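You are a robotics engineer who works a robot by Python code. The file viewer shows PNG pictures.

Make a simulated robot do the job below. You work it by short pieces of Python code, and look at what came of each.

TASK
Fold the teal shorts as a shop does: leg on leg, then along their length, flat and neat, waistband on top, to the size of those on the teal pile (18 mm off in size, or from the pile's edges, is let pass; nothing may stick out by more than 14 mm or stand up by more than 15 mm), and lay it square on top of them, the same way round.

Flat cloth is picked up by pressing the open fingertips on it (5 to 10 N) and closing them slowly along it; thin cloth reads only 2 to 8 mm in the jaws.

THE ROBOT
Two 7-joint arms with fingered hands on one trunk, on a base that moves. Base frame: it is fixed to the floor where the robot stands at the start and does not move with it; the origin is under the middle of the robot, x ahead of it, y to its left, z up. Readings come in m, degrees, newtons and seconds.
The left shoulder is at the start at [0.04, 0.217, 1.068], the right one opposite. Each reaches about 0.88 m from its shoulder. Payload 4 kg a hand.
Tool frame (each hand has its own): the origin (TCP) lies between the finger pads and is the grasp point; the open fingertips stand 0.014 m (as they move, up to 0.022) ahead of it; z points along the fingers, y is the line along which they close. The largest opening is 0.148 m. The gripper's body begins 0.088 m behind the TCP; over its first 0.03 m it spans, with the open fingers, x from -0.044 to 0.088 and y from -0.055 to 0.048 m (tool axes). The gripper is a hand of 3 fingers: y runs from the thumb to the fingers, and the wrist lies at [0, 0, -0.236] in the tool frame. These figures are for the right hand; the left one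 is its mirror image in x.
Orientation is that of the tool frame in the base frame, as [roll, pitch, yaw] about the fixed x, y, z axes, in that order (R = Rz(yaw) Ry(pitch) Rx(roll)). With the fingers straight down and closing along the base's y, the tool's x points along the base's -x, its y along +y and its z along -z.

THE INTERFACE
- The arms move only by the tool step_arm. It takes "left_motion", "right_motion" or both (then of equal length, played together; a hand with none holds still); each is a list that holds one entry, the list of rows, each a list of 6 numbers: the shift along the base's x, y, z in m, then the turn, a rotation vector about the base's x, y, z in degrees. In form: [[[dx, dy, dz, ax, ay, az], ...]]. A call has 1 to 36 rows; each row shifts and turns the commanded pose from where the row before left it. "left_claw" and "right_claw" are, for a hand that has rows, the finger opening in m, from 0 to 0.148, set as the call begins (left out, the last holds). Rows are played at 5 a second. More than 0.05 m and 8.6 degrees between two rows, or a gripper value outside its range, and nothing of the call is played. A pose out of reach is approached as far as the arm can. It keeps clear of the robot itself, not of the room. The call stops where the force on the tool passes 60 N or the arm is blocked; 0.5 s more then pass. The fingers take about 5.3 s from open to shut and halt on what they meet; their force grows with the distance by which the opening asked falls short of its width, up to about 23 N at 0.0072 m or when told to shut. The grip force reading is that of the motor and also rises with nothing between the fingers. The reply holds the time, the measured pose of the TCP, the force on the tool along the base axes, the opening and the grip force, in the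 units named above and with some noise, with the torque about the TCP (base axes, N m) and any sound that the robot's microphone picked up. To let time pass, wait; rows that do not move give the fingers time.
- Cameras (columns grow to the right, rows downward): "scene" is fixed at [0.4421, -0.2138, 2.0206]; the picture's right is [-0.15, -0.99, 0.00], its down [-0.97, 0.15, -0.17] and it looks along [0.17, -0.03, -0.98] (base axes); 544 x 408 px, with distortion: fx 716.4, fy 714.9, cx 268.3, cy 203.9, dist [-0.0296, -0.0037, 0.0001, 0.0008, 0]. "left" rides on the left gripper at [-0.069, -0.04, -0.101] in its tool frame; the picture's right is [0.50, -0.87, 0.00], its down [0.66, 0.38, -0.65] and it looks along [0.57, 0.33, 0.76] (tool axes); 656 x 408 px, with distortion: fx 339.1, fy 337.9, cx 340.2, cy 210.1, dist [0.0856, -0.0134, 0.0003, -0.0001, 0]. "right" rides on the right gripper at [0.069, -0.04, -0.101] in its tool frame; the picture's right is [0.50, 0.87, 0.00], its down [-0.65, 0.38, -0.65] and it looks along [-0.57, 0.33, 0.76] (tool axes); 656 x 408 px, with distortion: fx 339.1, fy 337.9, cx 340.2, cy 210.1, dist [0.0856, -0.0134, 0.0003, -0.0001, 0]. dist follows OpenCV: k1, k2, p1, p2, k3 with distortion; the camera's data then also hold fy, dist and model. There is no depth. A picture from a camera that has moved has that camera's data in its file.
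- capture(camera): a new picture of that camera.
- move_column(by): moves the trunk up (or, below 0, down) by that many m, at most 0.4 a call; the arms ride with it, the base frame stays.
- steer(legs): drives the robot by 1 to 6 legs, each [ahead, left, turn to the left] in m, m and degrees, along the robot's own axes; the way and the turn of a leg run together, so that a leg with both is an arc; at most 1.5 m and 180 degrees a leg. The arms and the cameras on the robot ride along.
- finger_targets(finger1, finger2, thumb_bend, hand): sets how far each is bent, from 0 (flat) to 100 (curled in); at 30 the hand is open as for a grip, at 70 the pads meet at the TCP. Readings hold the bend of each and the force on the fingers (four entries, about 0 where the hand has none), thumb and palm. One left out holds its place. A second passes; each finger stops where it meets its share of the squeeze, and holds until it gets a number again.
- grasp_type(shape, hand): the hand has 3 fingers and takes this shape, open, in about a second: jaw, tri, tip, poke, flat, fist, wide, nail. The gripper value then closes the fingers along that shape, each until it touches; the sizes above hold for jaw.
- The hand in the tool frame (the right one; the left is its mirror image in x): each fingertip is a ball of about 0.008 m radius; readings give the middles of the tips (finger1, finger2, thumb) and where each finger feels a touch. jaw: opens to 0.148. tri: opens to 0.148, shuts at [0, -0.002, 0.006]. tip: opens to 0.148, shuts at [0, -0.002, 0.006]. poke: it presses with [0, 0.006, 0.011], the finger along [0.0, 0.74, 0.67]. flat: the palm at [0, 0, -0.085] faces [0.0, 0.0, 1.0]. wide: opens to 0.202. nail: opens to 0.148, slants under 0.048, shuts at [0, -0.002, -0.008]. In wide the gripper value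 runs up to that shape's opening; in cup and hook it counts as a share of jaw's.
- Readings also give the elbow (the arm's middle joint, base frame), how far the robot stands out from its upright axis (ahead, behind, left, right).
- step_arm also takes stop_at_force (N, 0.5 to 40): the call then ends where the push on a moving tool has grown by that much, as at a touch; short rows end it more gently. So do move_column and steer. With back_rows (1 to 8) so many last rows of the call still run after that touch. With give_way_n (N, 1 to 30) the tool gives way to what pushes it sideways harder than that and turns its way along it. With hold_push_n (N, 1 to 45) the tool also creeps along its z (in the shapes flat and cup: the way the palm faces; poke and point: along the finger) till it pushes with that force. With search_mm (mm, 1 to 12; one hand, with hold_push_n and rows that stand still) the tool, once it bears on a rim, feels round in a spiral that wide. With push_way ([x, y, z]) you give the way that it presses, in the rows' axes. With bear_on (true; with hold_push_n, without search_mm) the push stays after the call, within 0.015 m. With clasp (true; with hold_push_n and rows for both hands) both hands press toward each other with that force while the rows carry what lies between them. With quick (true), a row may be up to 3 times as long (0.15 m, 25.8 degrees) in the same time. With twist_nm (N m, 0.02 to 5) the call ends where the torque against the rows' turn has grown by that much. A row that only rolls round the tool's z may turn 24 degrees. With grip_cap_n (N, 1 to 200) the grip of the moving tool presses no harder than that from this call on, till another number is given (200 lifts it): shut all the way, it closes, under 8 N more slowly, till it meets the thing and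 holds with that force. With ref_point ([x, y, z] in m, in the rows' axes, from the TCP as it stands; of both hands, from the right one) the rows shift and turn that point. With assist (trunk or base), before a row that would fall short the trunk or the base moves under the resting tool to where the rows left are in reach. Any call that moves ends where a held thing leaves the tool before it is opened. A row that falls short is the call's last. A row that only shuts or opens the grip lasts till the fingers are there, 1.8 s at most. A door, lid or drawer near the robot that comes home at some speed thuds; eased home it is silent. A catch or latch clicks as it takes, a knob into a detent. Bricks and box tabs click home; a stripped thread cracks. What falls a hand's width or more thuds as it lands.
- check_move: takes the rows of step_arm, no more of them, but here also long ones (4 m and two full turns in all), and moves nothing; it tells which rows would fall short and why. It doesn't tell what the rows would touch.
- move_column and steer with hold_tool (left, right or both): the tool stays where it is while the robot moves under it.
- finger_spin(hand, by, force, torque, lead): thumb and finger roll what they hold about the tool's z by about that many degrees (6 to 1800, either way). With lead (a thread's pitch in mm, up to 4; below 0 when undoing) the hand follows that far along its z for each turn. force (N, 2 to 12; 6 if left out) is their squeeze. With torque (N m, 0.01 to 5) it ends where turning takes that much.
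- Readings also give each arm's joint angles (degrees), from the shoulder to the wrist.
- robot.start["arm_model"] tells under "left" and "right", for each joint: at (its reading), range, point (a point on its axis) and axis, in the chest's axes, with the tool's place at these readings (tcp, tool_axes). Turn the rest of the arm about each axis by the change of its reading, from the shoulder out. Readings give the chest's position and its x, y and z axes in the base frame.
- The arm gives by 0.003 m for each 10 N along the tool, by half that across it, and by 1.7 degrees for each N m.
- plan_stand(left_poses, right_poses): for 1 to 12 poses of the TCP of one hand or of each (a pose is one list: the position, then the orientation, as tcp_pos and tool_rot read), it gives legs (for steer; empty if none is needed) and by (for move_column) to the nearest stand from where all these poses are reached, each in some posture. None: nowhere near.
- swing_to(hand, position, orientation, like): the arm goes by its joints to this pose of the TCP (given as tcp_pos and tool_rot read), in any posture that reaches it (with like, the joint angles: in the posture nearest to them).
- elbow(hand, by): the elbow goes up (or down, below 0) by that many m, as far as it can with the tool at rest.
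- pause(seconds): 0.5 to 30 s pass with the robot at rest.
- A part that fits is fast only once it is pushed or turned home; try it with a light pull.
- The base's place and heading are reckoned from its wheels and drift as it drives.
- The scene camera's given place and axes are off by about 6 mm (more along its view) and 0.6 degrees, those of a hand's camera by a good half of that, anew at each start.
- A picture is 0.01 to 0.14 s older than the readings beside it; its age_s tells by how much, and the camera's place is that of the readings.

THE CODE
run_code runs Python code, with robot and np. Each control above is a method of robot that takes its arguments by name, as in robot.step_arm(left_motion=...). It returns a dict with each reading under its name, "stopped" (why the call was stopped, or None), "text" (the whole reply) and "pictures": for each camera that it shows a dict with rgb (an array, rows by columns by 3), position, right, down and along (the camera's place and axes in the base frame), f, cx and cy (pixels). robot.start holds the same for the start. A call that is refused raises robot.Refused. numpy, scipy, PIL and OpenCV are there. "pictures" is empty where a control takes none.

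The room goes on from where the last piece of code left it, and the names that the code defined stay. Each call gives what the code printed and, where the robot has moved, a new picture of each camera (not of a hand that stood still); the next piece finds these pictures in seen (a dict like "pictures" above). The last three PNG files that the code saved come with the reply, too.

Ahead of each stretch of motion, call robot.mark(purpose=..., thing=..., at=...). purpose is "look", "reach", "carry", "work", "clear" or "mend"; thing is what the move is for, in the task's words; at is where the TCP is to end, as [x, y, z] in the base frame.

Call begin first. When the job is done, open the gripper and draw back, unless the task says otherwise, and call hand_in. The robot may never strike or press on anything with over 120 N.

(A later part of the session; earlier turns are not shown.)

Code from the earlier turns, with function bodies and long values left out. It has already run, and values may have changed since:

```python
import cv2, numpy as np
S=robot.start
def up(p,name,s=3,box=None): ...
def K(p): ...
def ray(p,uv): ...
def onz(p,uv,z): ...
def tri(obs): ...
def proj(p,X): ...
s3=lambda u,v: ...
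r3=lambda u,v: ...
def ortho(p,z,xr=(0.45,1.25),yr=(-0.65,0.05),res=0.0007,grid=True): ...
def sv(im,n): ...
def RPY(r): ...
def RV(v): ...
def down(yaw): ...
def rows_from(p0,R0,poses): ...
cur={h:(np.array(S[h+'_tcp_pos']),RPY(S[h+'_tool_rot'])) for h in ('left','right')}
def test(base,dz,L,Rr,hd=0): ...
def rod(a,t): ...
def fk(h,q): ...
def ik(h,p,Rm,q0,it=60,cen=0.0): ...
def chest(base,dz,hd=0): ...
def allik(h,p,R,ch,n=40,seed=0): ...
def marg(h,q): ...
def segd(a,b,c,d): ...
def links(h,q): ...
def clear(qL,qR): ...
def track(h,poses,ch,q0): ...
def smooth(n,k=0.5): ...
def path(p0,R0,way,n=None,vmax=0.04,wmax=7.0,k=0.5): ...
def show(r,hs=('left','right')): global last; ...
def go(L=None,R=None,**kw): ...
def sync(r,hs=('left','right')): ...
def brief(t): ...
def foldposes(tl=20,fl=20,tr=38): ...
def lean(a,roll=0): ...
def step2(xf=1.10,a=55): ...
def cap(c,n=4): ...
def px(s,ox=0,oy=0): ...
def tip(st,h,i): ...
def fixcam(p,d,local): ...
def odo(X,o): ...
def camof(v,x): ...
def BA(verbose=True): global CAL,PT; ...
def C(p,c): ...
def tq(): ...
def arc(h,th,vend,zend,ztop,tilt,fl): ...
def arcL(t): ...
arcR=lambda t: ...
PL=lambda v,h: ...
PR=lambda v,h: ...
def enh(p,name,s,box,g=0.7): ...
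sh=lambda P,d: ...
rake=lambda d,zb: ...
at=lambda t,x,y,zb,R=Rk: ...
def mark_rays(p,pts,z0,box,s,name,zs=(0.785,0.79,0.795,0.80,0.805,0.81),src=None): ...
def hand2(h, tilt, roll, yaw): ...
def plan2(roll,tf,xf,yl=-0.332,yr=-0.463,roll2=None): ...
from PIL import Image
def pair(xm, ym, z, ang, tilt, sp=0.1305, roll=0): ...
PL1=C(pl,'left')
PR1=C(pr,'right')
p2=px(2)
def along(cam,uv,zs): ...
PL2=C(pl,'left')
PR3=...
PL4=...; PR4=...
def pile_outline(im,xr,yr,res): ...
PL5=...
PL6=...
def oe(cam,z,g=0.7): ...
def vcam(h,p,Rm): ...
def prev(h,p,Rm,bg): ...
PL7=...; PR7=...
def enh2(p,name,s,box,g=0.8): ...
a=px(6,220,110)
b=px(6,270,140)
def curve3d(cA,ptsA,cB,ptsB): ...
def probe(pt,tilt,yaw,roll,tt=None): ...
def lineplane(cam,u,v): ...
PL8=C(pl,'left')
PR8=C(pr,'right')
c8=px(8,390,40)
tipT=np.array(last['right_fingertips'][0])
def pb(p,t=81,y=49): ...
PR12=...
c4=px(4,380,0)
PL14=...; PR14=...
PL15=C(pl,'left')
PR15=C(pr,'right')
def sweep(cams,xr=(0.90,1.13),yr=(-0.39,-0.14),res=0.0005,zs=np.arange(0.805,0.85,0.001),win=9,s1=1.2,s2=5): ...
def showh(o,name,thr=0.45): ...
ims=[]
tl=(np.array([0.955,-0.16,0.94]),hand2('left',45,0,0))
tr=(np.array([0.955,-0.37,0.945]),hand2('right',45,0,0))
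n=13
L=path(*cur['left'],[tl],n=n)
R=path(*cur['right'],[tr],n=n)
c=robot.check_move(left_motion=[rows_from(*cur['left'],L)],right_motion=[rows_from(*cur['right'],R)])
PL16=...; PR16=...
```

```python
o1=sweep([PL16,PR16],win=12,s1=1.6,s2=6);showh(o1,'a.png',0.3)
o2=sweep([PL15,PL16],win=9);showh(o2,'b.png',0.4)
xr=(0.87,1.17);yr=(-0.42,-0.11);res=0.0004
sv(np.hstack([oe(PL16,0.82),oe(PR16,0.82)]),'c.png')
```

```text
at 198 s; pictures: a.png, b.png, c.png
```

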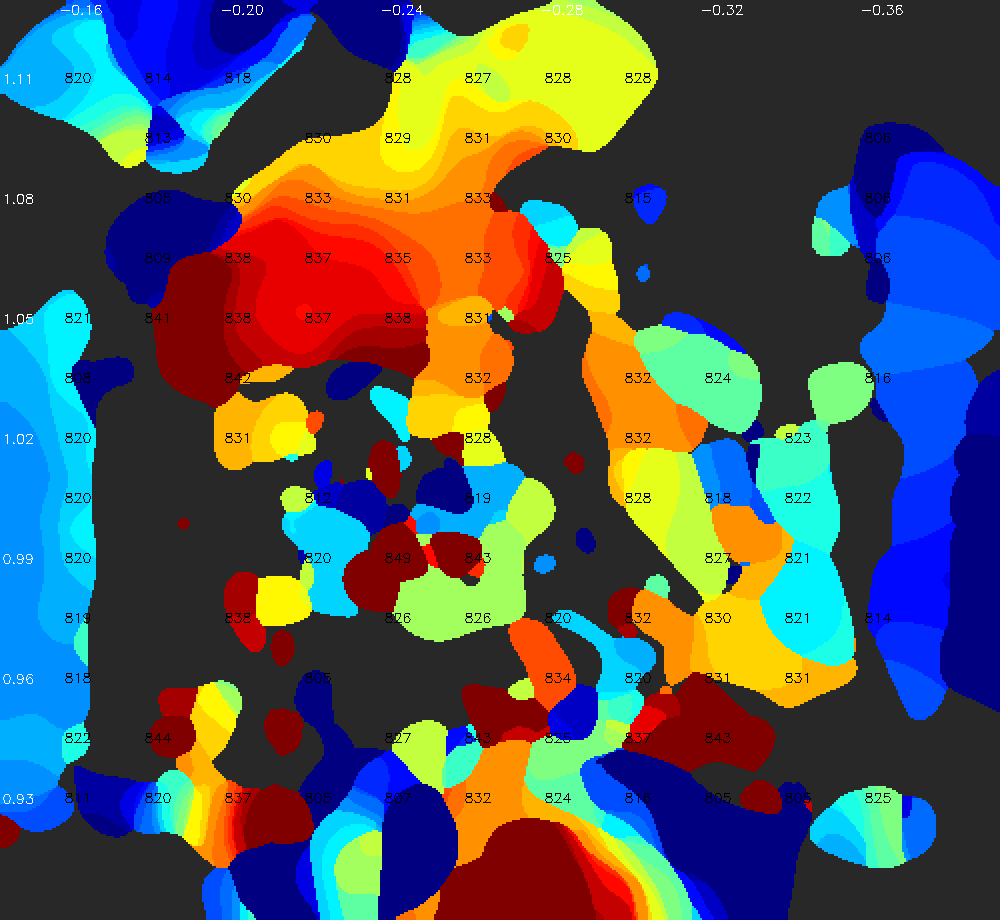

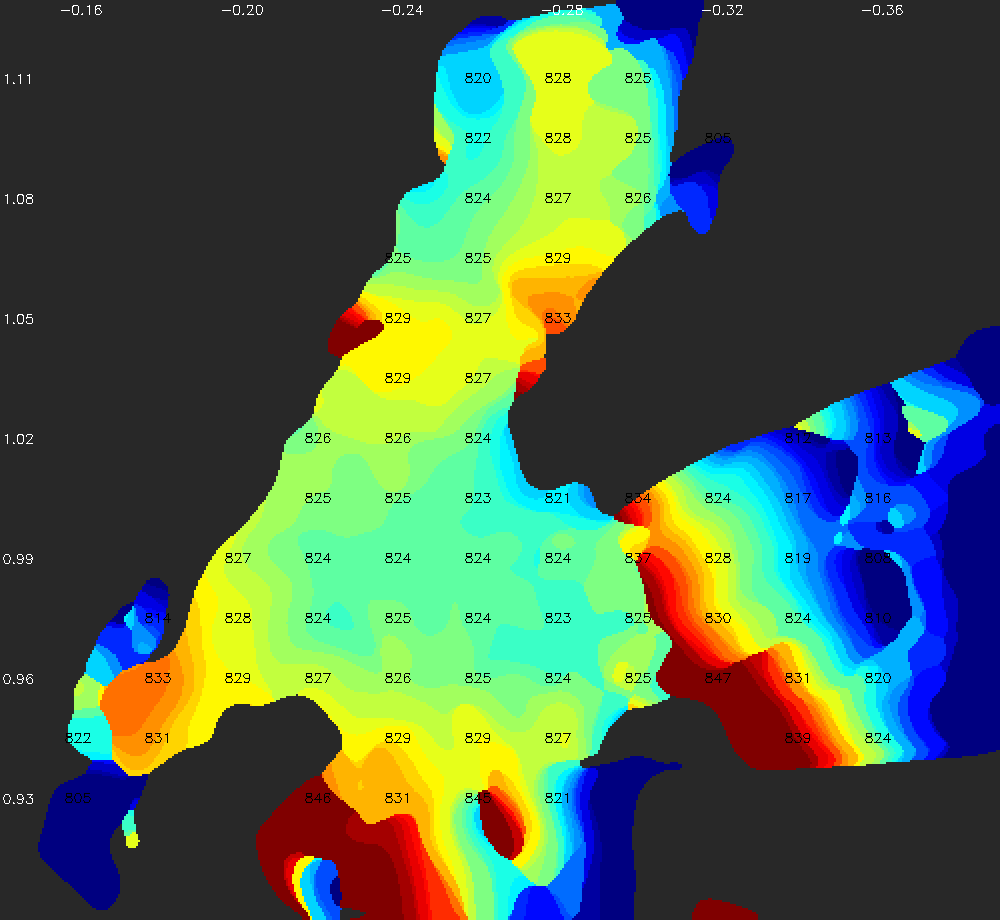

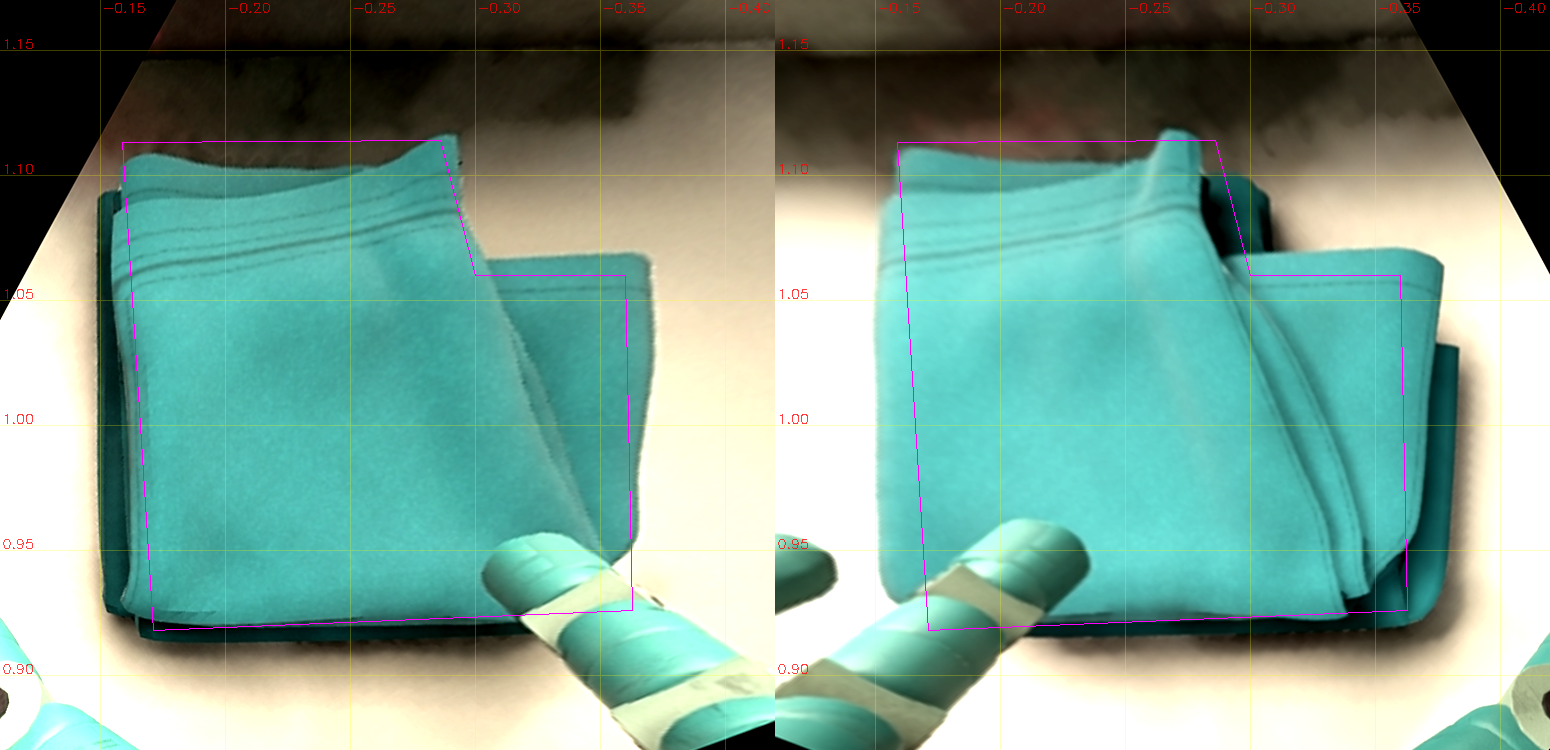

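```python
plh=C(cap('left',24),'left');prh=C(cap('right',24),'right')
def sweep2(cams,dx=0,xr=(0.90,1.13),yr=(-0.39,-0.14),res=0.0005,zs=np.arange(0.812,0.845,0.0005),win=12,s1=1.5,s2=5,clip=0.008):
    c2=dict(cams[1]);c2['position']=np.array(c2['position'])+[dx,0,0];cs=[cams[0],c2];SC=[]
    G=lambda a:cv2.GaussianBlur(a,(0,0),win)
    for z in zs:
        I=[]
        for c in cs:
            o=ortho(c,z,xr,yr,res,grid=False).astype(np.float32)
            m=cv2.erode(((o[...,1]>15)&(o[...,0]<0.7*o[...,1])).astype(np.float32),np.ones((9,9)))
            g=np.log(o[...,1]+o[...,2]+5)
            I.append(np.clip(cv2.GaussianBlur(g,(0,0),s1)-cv2.GaussianBlur(g,(0,0),s2),-clip,clip)*m)
        SC.append(G(I[0]*I[1])/np.sqrt(G(I[0]**2)*G(I[1]**2)+1e-14))
    SC=np.array(SC);return zs[SC.argmax(0)],SC.max(0),xr,yr,res
best=None
for dx in (-0.003,-0.002,-0.001,0,0.001,0.002,0.003):
    o=sweep2([plh,prh],dx);s=o[1][180:330,80:280].mean();print(dx,round(float(s),3))
    if best is None or s>best[0]:best=(s,dx,o)
showh(best[2],'a.png',0.35)
showh(sweep2([PR15,prh],win=9),'b.png',0.4)
```

```text
-0.003 0.505
-0.002 0.619
-0.001 0.449
0 0.27
0.001 0.272
0.002 0.281
0.003 0.274
at 198 s; pictures: a.png, b.png
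```

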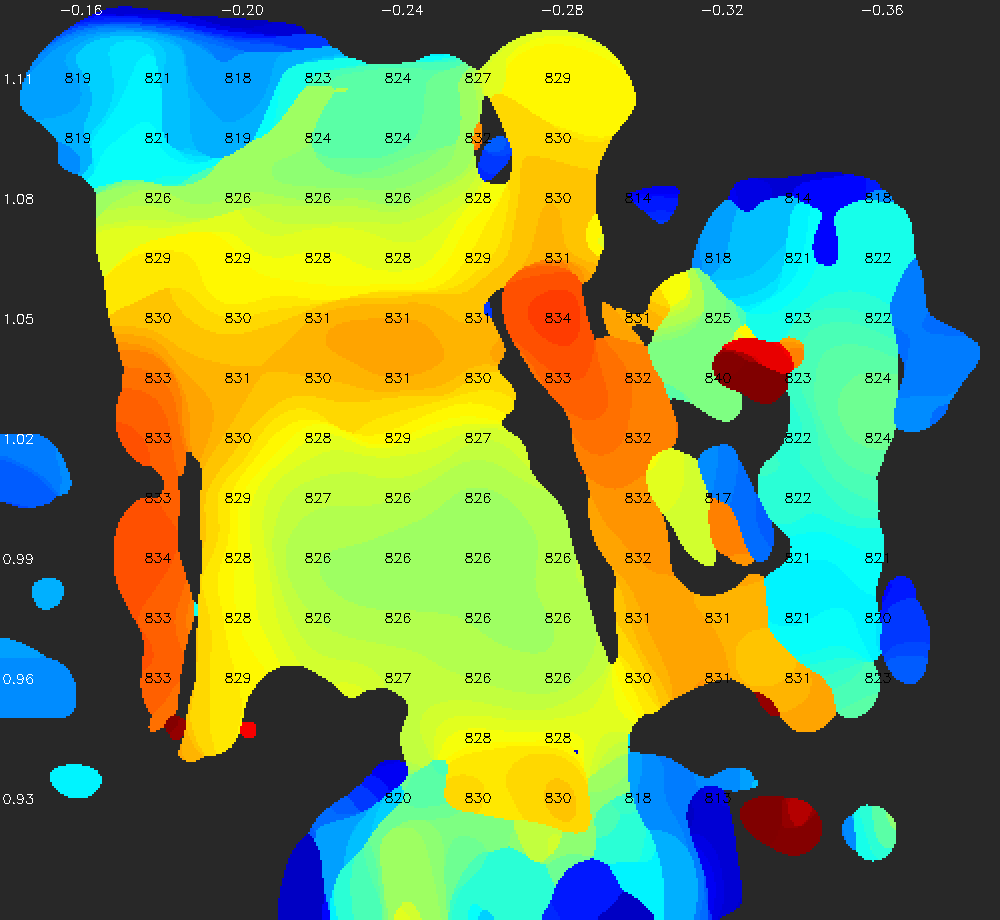

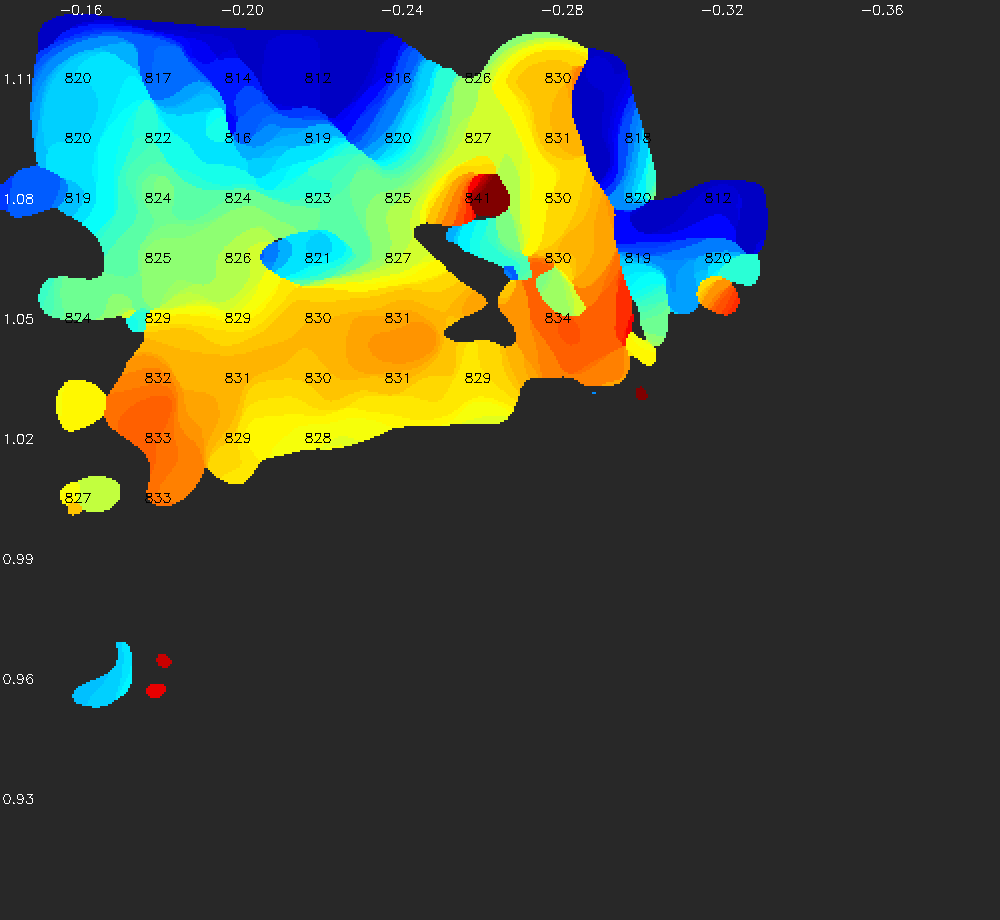

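```python
print('low hem',tri([(PR1,p2(1088,167)),(PR3,p2(1052,158)),(PL2,p2(580,733)),(PR16,p2(783,155))]))
print('low waist R',tri([(PR7,b(722,105)),(PR8,c8(440,105)),(PR12,c4(610,117)),(PR14,c4(693,88))]))
print('top waist R',tri([(PR7,b(680,135)),(PR8,c8(320,240)),(PR12,c4(540,195)),(PR14,c4(627,163))]))
print('low waist L',tri([(PL7,a(243,88)),(PL1,p2(465,112)),(PL2,p2(323,253)),(PL16,p2(695,38))]))
print('top waist L',tri([(PL7,a(283,182)),(PL2,px(5,130,60)(150,378))]))
print('nearL1',tri([(PL1,p2(77,418)),(PL4,p2(380,318)),(PL5,p2(499,205)),(PL6,p2(454,218)),(PL16,p2(355,372))]))
print('nearL2',tri([(PL1,p2(80,472)),(PL6,p2(469,262)),(PL8,p2(250,205)),(PL15,p2(260,195)),(PL16,p2(364,426))]))
enh2(PL1,'a.png',4,(20,40,330,370),g=0.6);enh2(PR3,'b.png',4,(360,60,656,408),g=0.7);enh2(PR4,'c.png',4,(330,0,560,260),g=0.6)
```

```text
low hem (array([ 1.0445, -0.3778,  0.7974]), [0.001, 0.0012, 0.0004, 0.0019])
low waist R (array([ 1.119 , -0.2856,  0.7842]), [0.001, 0.0003, 0.0004, 0.0006])
top waist R (array([ 1.11  , -0.2912,  0.8055]), [0.0007, 0.0003, 0.0006, 0.0006])
low waist L (array([ 1.1195, -0.1582,  0.7864]), [0.0013, 0.0007, 0.0002, 0.0005])
top waist L (array([ 1.1079, -0.1601,  0.8003]), [0.0017, 0.0017])
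nearL1 (array([ 0.9284, -0.1616,  0.7861]), [0.0009, 0.0005, 0.0002, 0.0003, 0.0009])
nearL2 (array([ 0.9164, -0.1713,  0.8047]), [0.0017, 0.0011, 0.001, 0.001, 0.0004])
at 198 s; pictures: a.png, b.png, c.png
```

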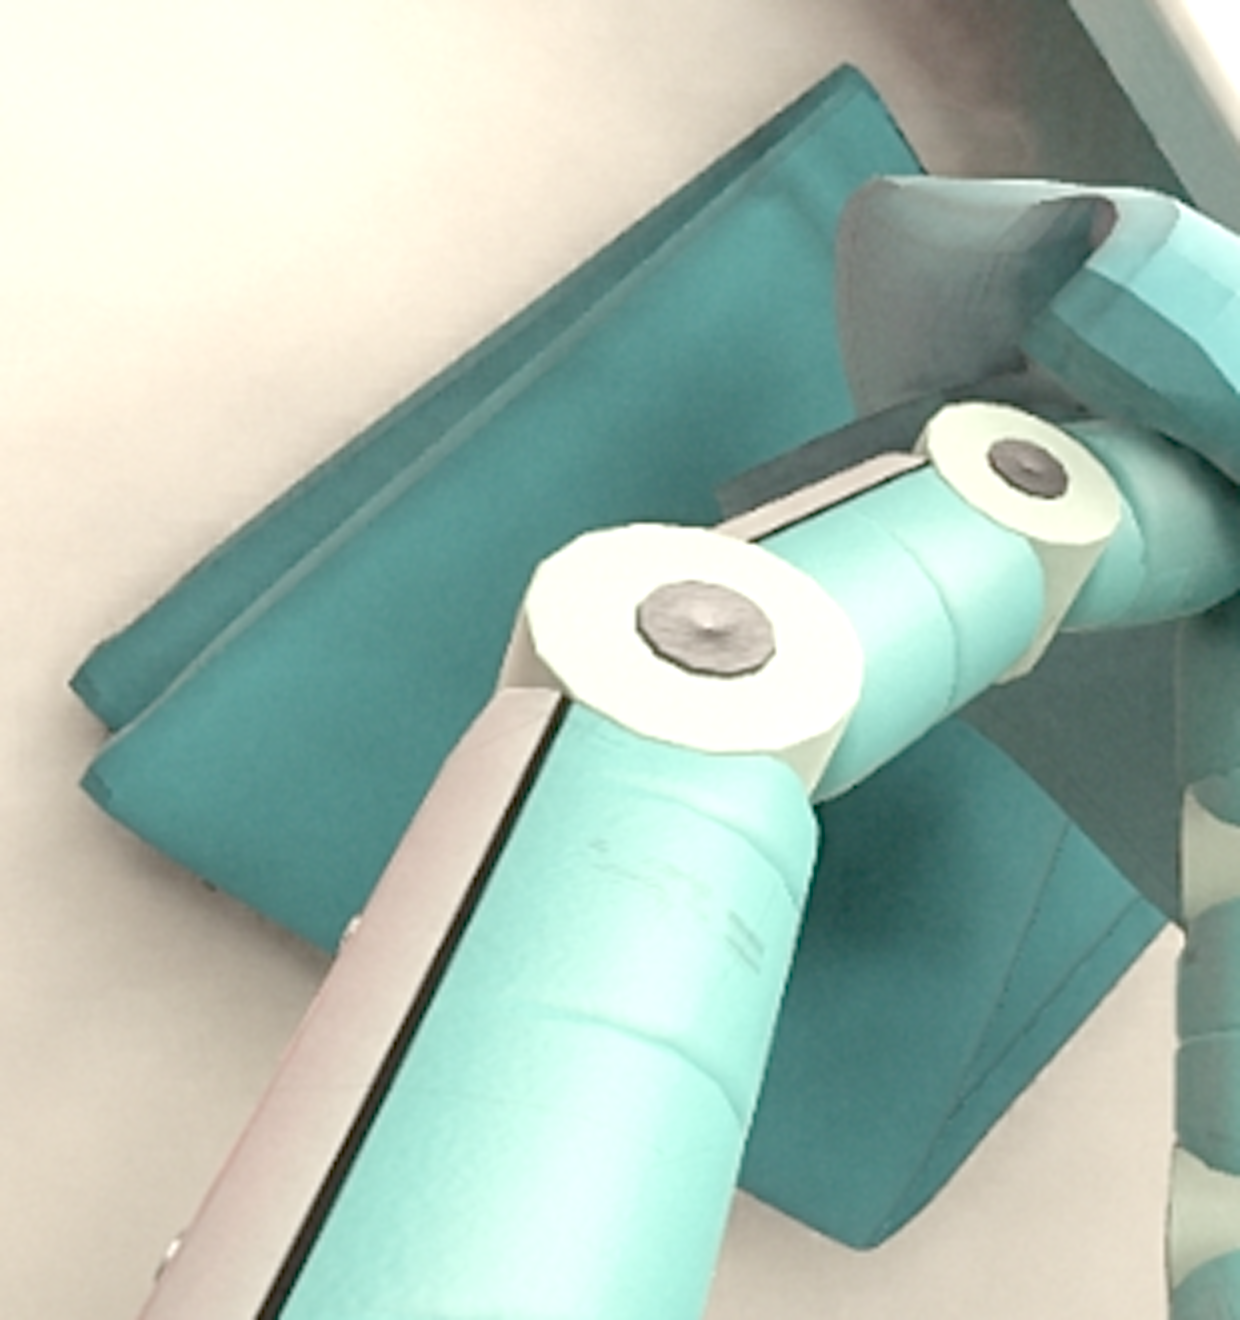

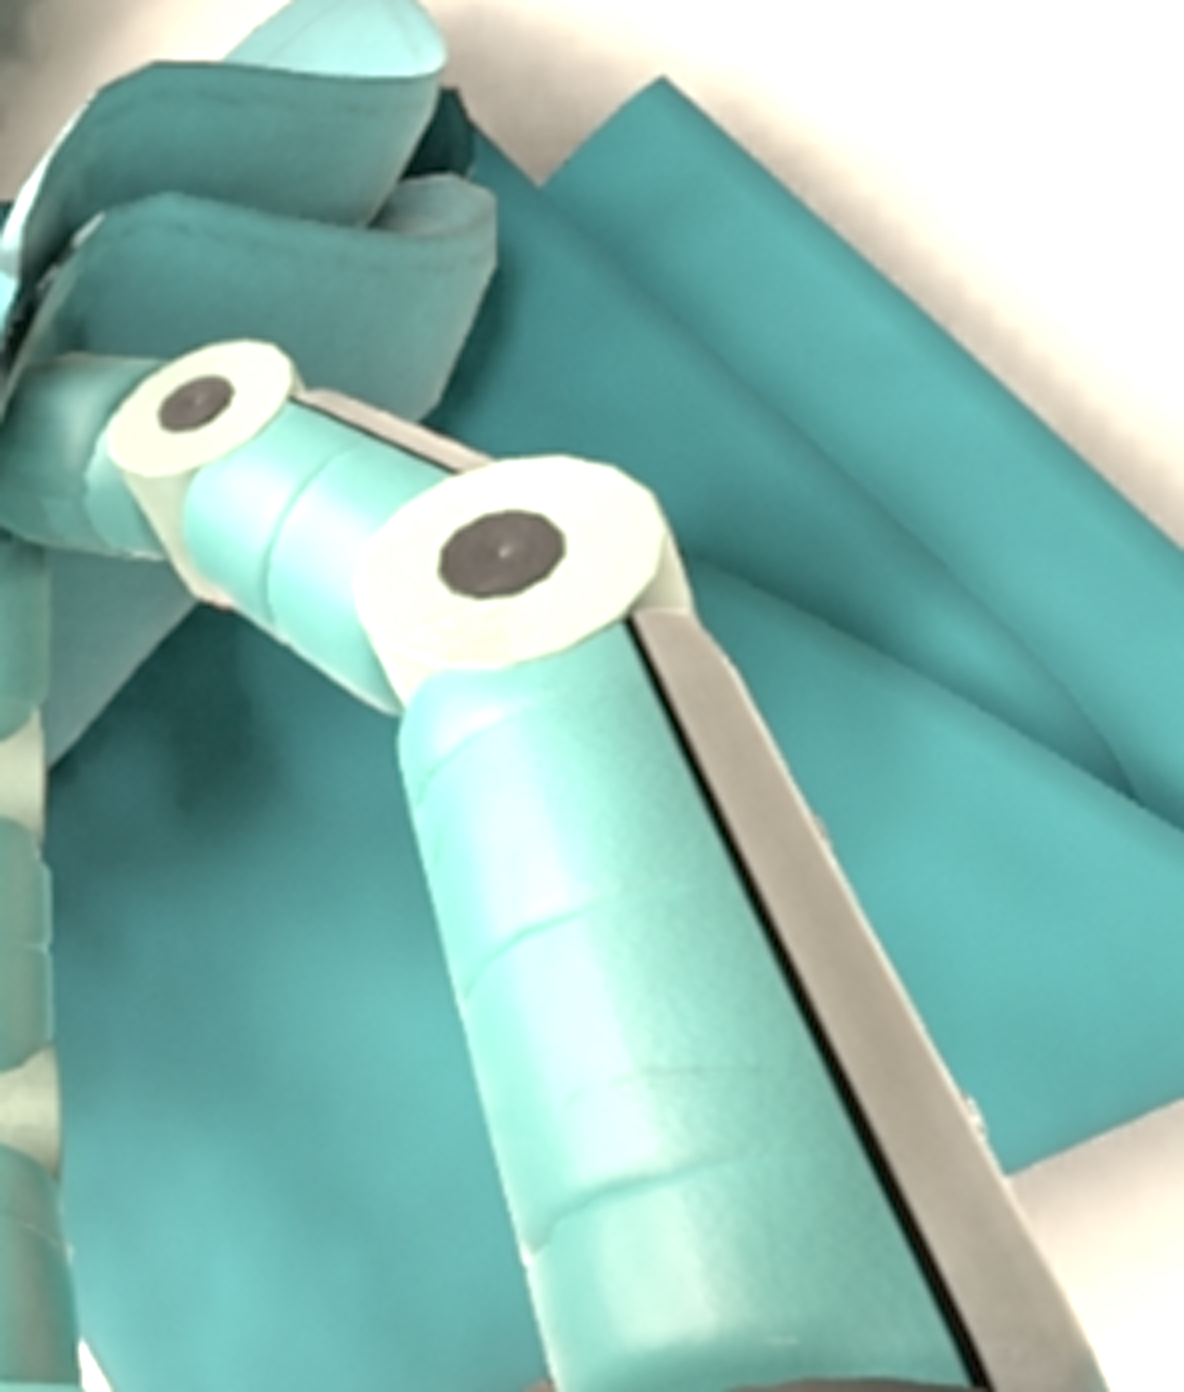

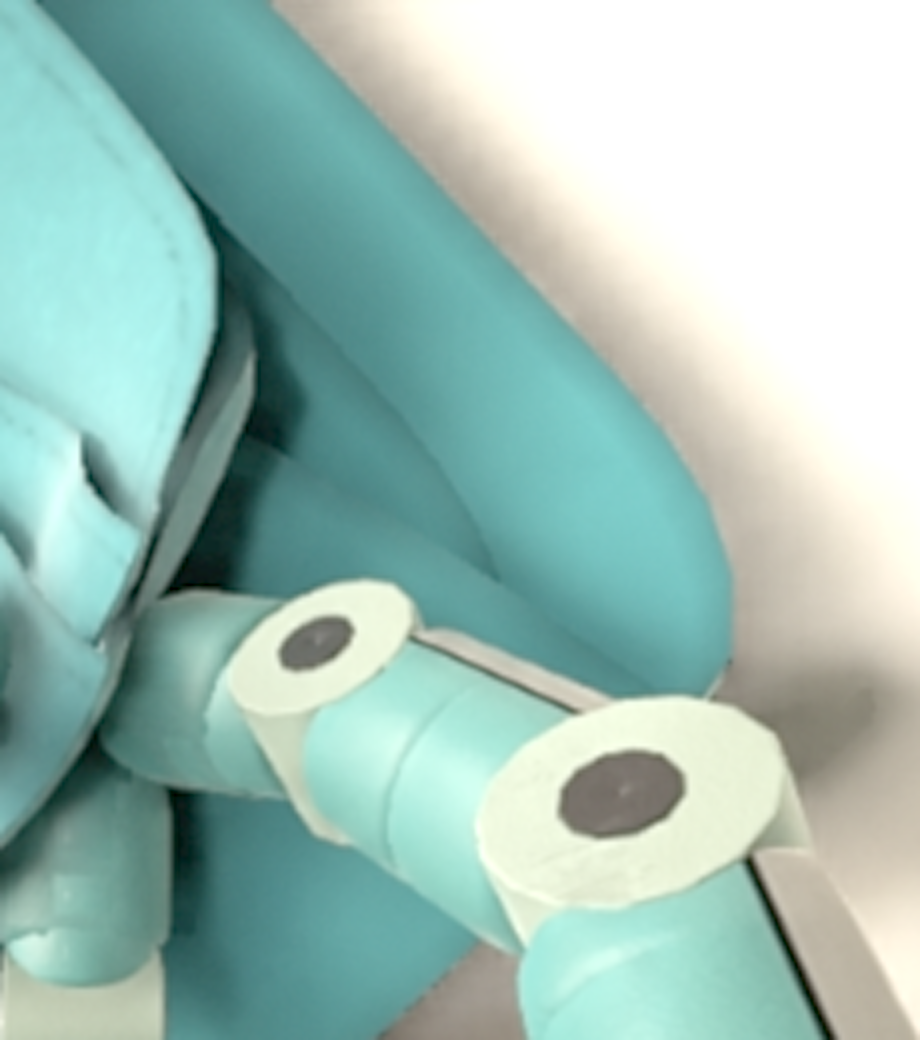

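```python
tl=(np.array([0.80,-0.12,1.0]),hand2('left',45,0,0));tr=(np.array([0.80,-0.42,1.0]),hand2('right',45,0,0))
n=9
L=path(*cur['left'],[tl],n=n);R=path(*cur['right'],[tr],n=n)
c=robot.check_move(left_motion=[rows_from(*cur['left'],L)],right_motion=[rows_from(*cur['right'],R)]);print(brief(c['text']))
if 'every row' in c['text']:
    robot.mark(purpose='clear',thing='teal shorts',at=[0.80,-0.42,1.0])
    r=go(L,R);tq()
    ps=cap('scene',6);pl=cap('left',6); pr=cap('right',6)
    PS17=C(ps,'scene')
    up(ps,'a.png',2);sv(oe(PS17,0.82),'b.png')
    Image.fromarray(np.asarray(S['pictures']['scene']['rgb']).astype(np.uint8)).resize((1088,816),Image.BICUBIC).save('c.png')
```

```text
every row is in reach
t 200.1 stopped None base [0.2554, -0.2845, 0.3] chest [0.2565, -0.2858, 1.0667]
left [0.7998, -0.1194, 0.9992] [-134.8, 0.3, -90.0] F [0.2, 1.1, 0.8] w 0.1473 gf 0.0 bend [30.0, 30.0, 30.0] ff [0.0, 0.0, 0.0, 0.1, 0.1, 0.0]
   tips [[-0.0708, 0.0408, 0.0054], [0.0709, 0.041, 0.0058], [0.0002, -0.0818, 0.0066]] q [118.4, 40.4, -105.3, 125.8, -143.9, 92.1, 62.3] elb [0.555, 0.147, 1.202]
right [0.7975, -0.4209, 0.9997] [-135.5, -0.4, -90.1] F [1.1, -0.5, 1.3] w 0.1469 gf 0.0 bend [30.0, 30.0, 30.0] ff [0.1, 0.0, 0.1, 0.0, 0.0, 0.0]
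   tips [[0.0712, 0.0408, 0.0061], [-0.0709, 0.0406, 0.0058], [0.0003, -0.0816, 0.0062]] q [126.6, 33.3, -115.3, 124.9, -137.9, 84.1, 72.9] elb [0.559, -0.679, 1.248]
[[0.2, 1.1, 0.8], [-0.12, 0.13, -0.13], [1.1, -0.5, 1.3], [0.1, 0.28, 0.08]]
at 200 s; pictures: scene, right, left, a.png, b.png, c.png
```

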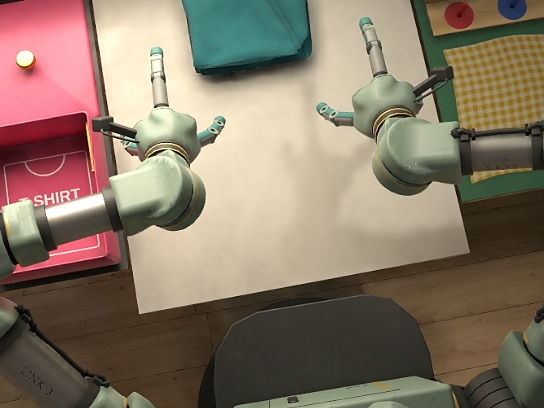

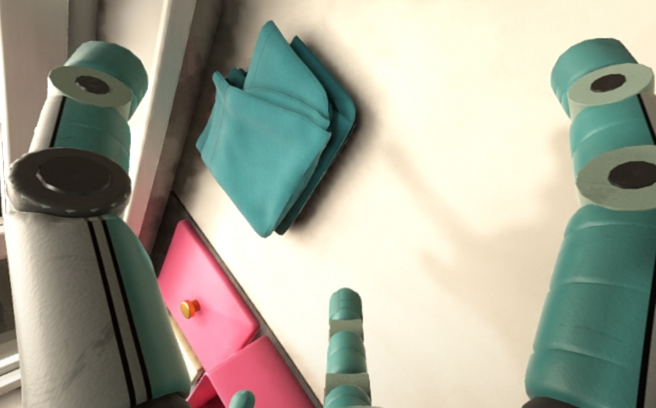

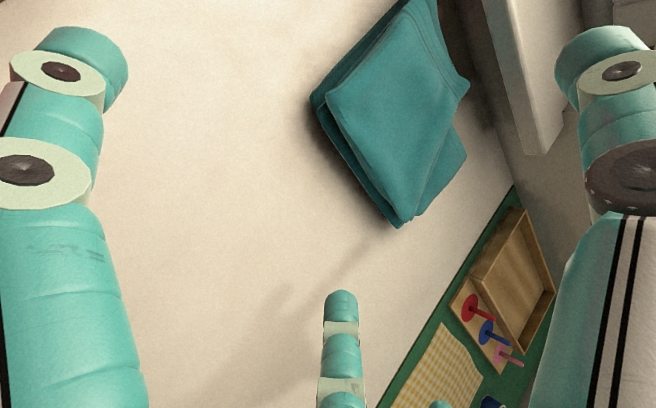

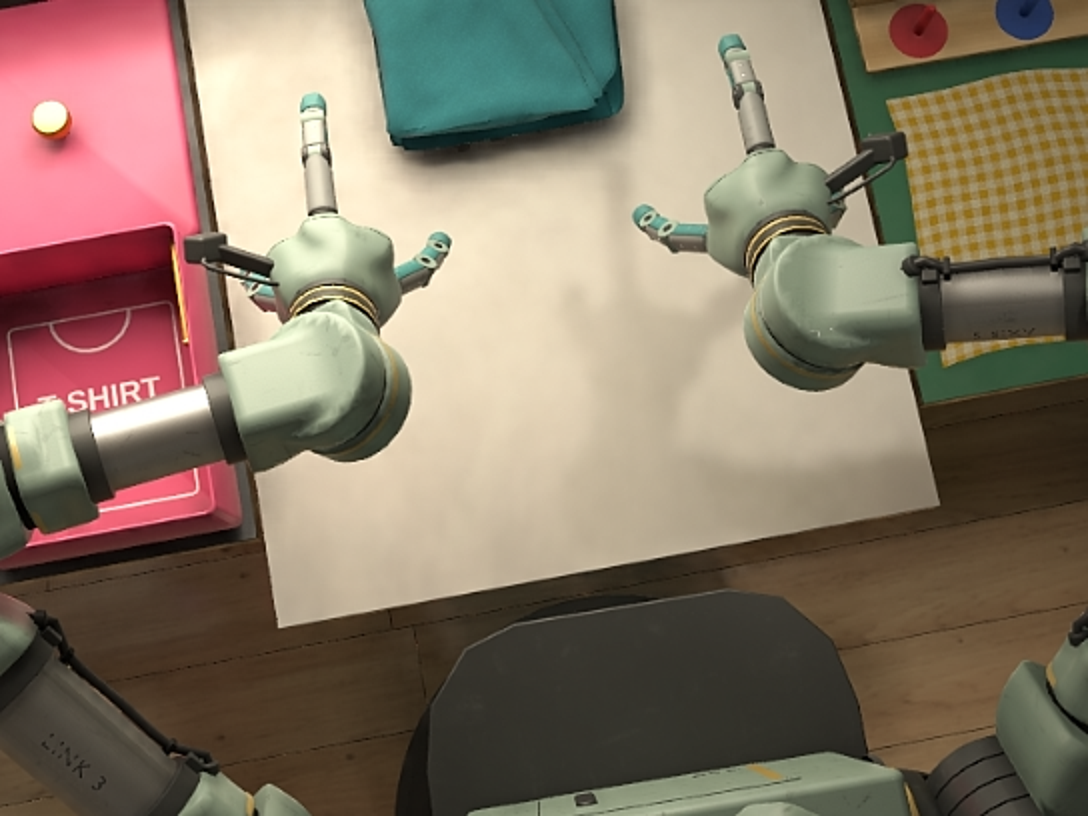

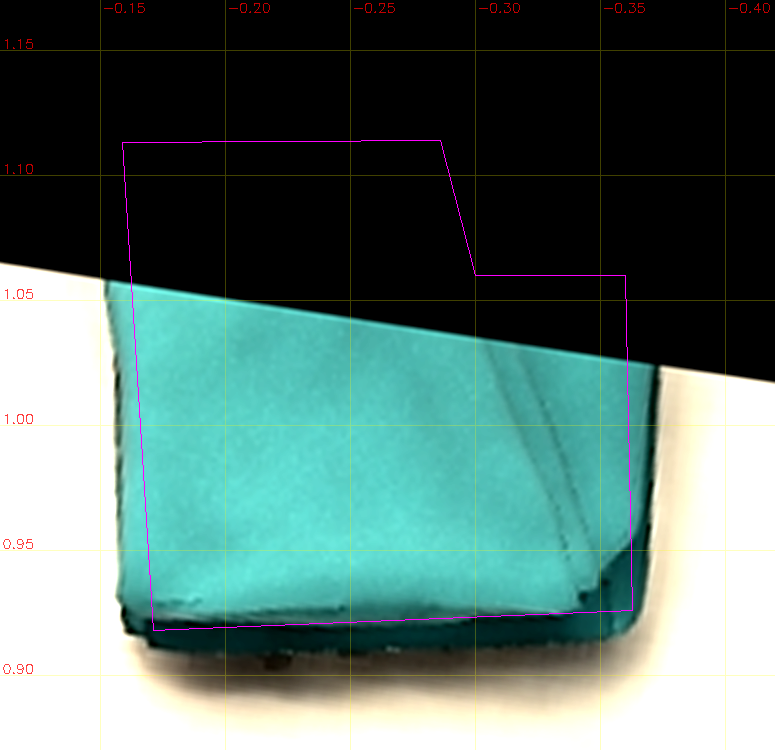

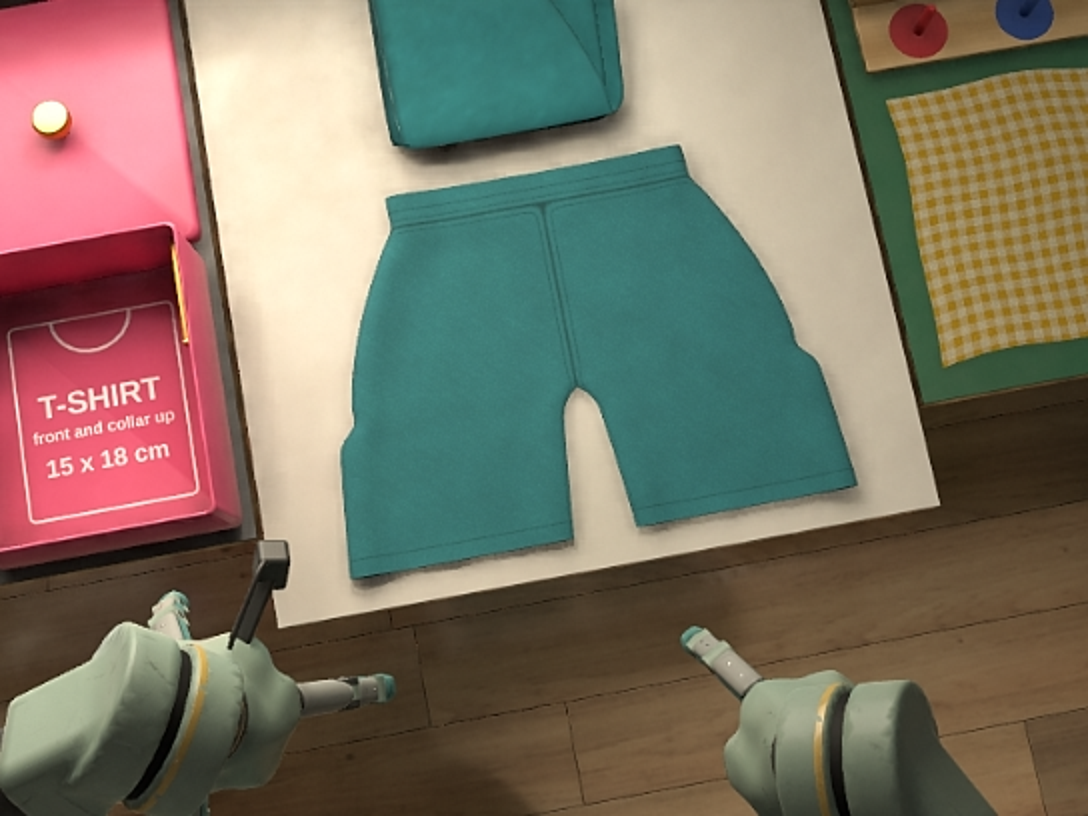

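Request:
hand_in()

```text
Handed in.
```

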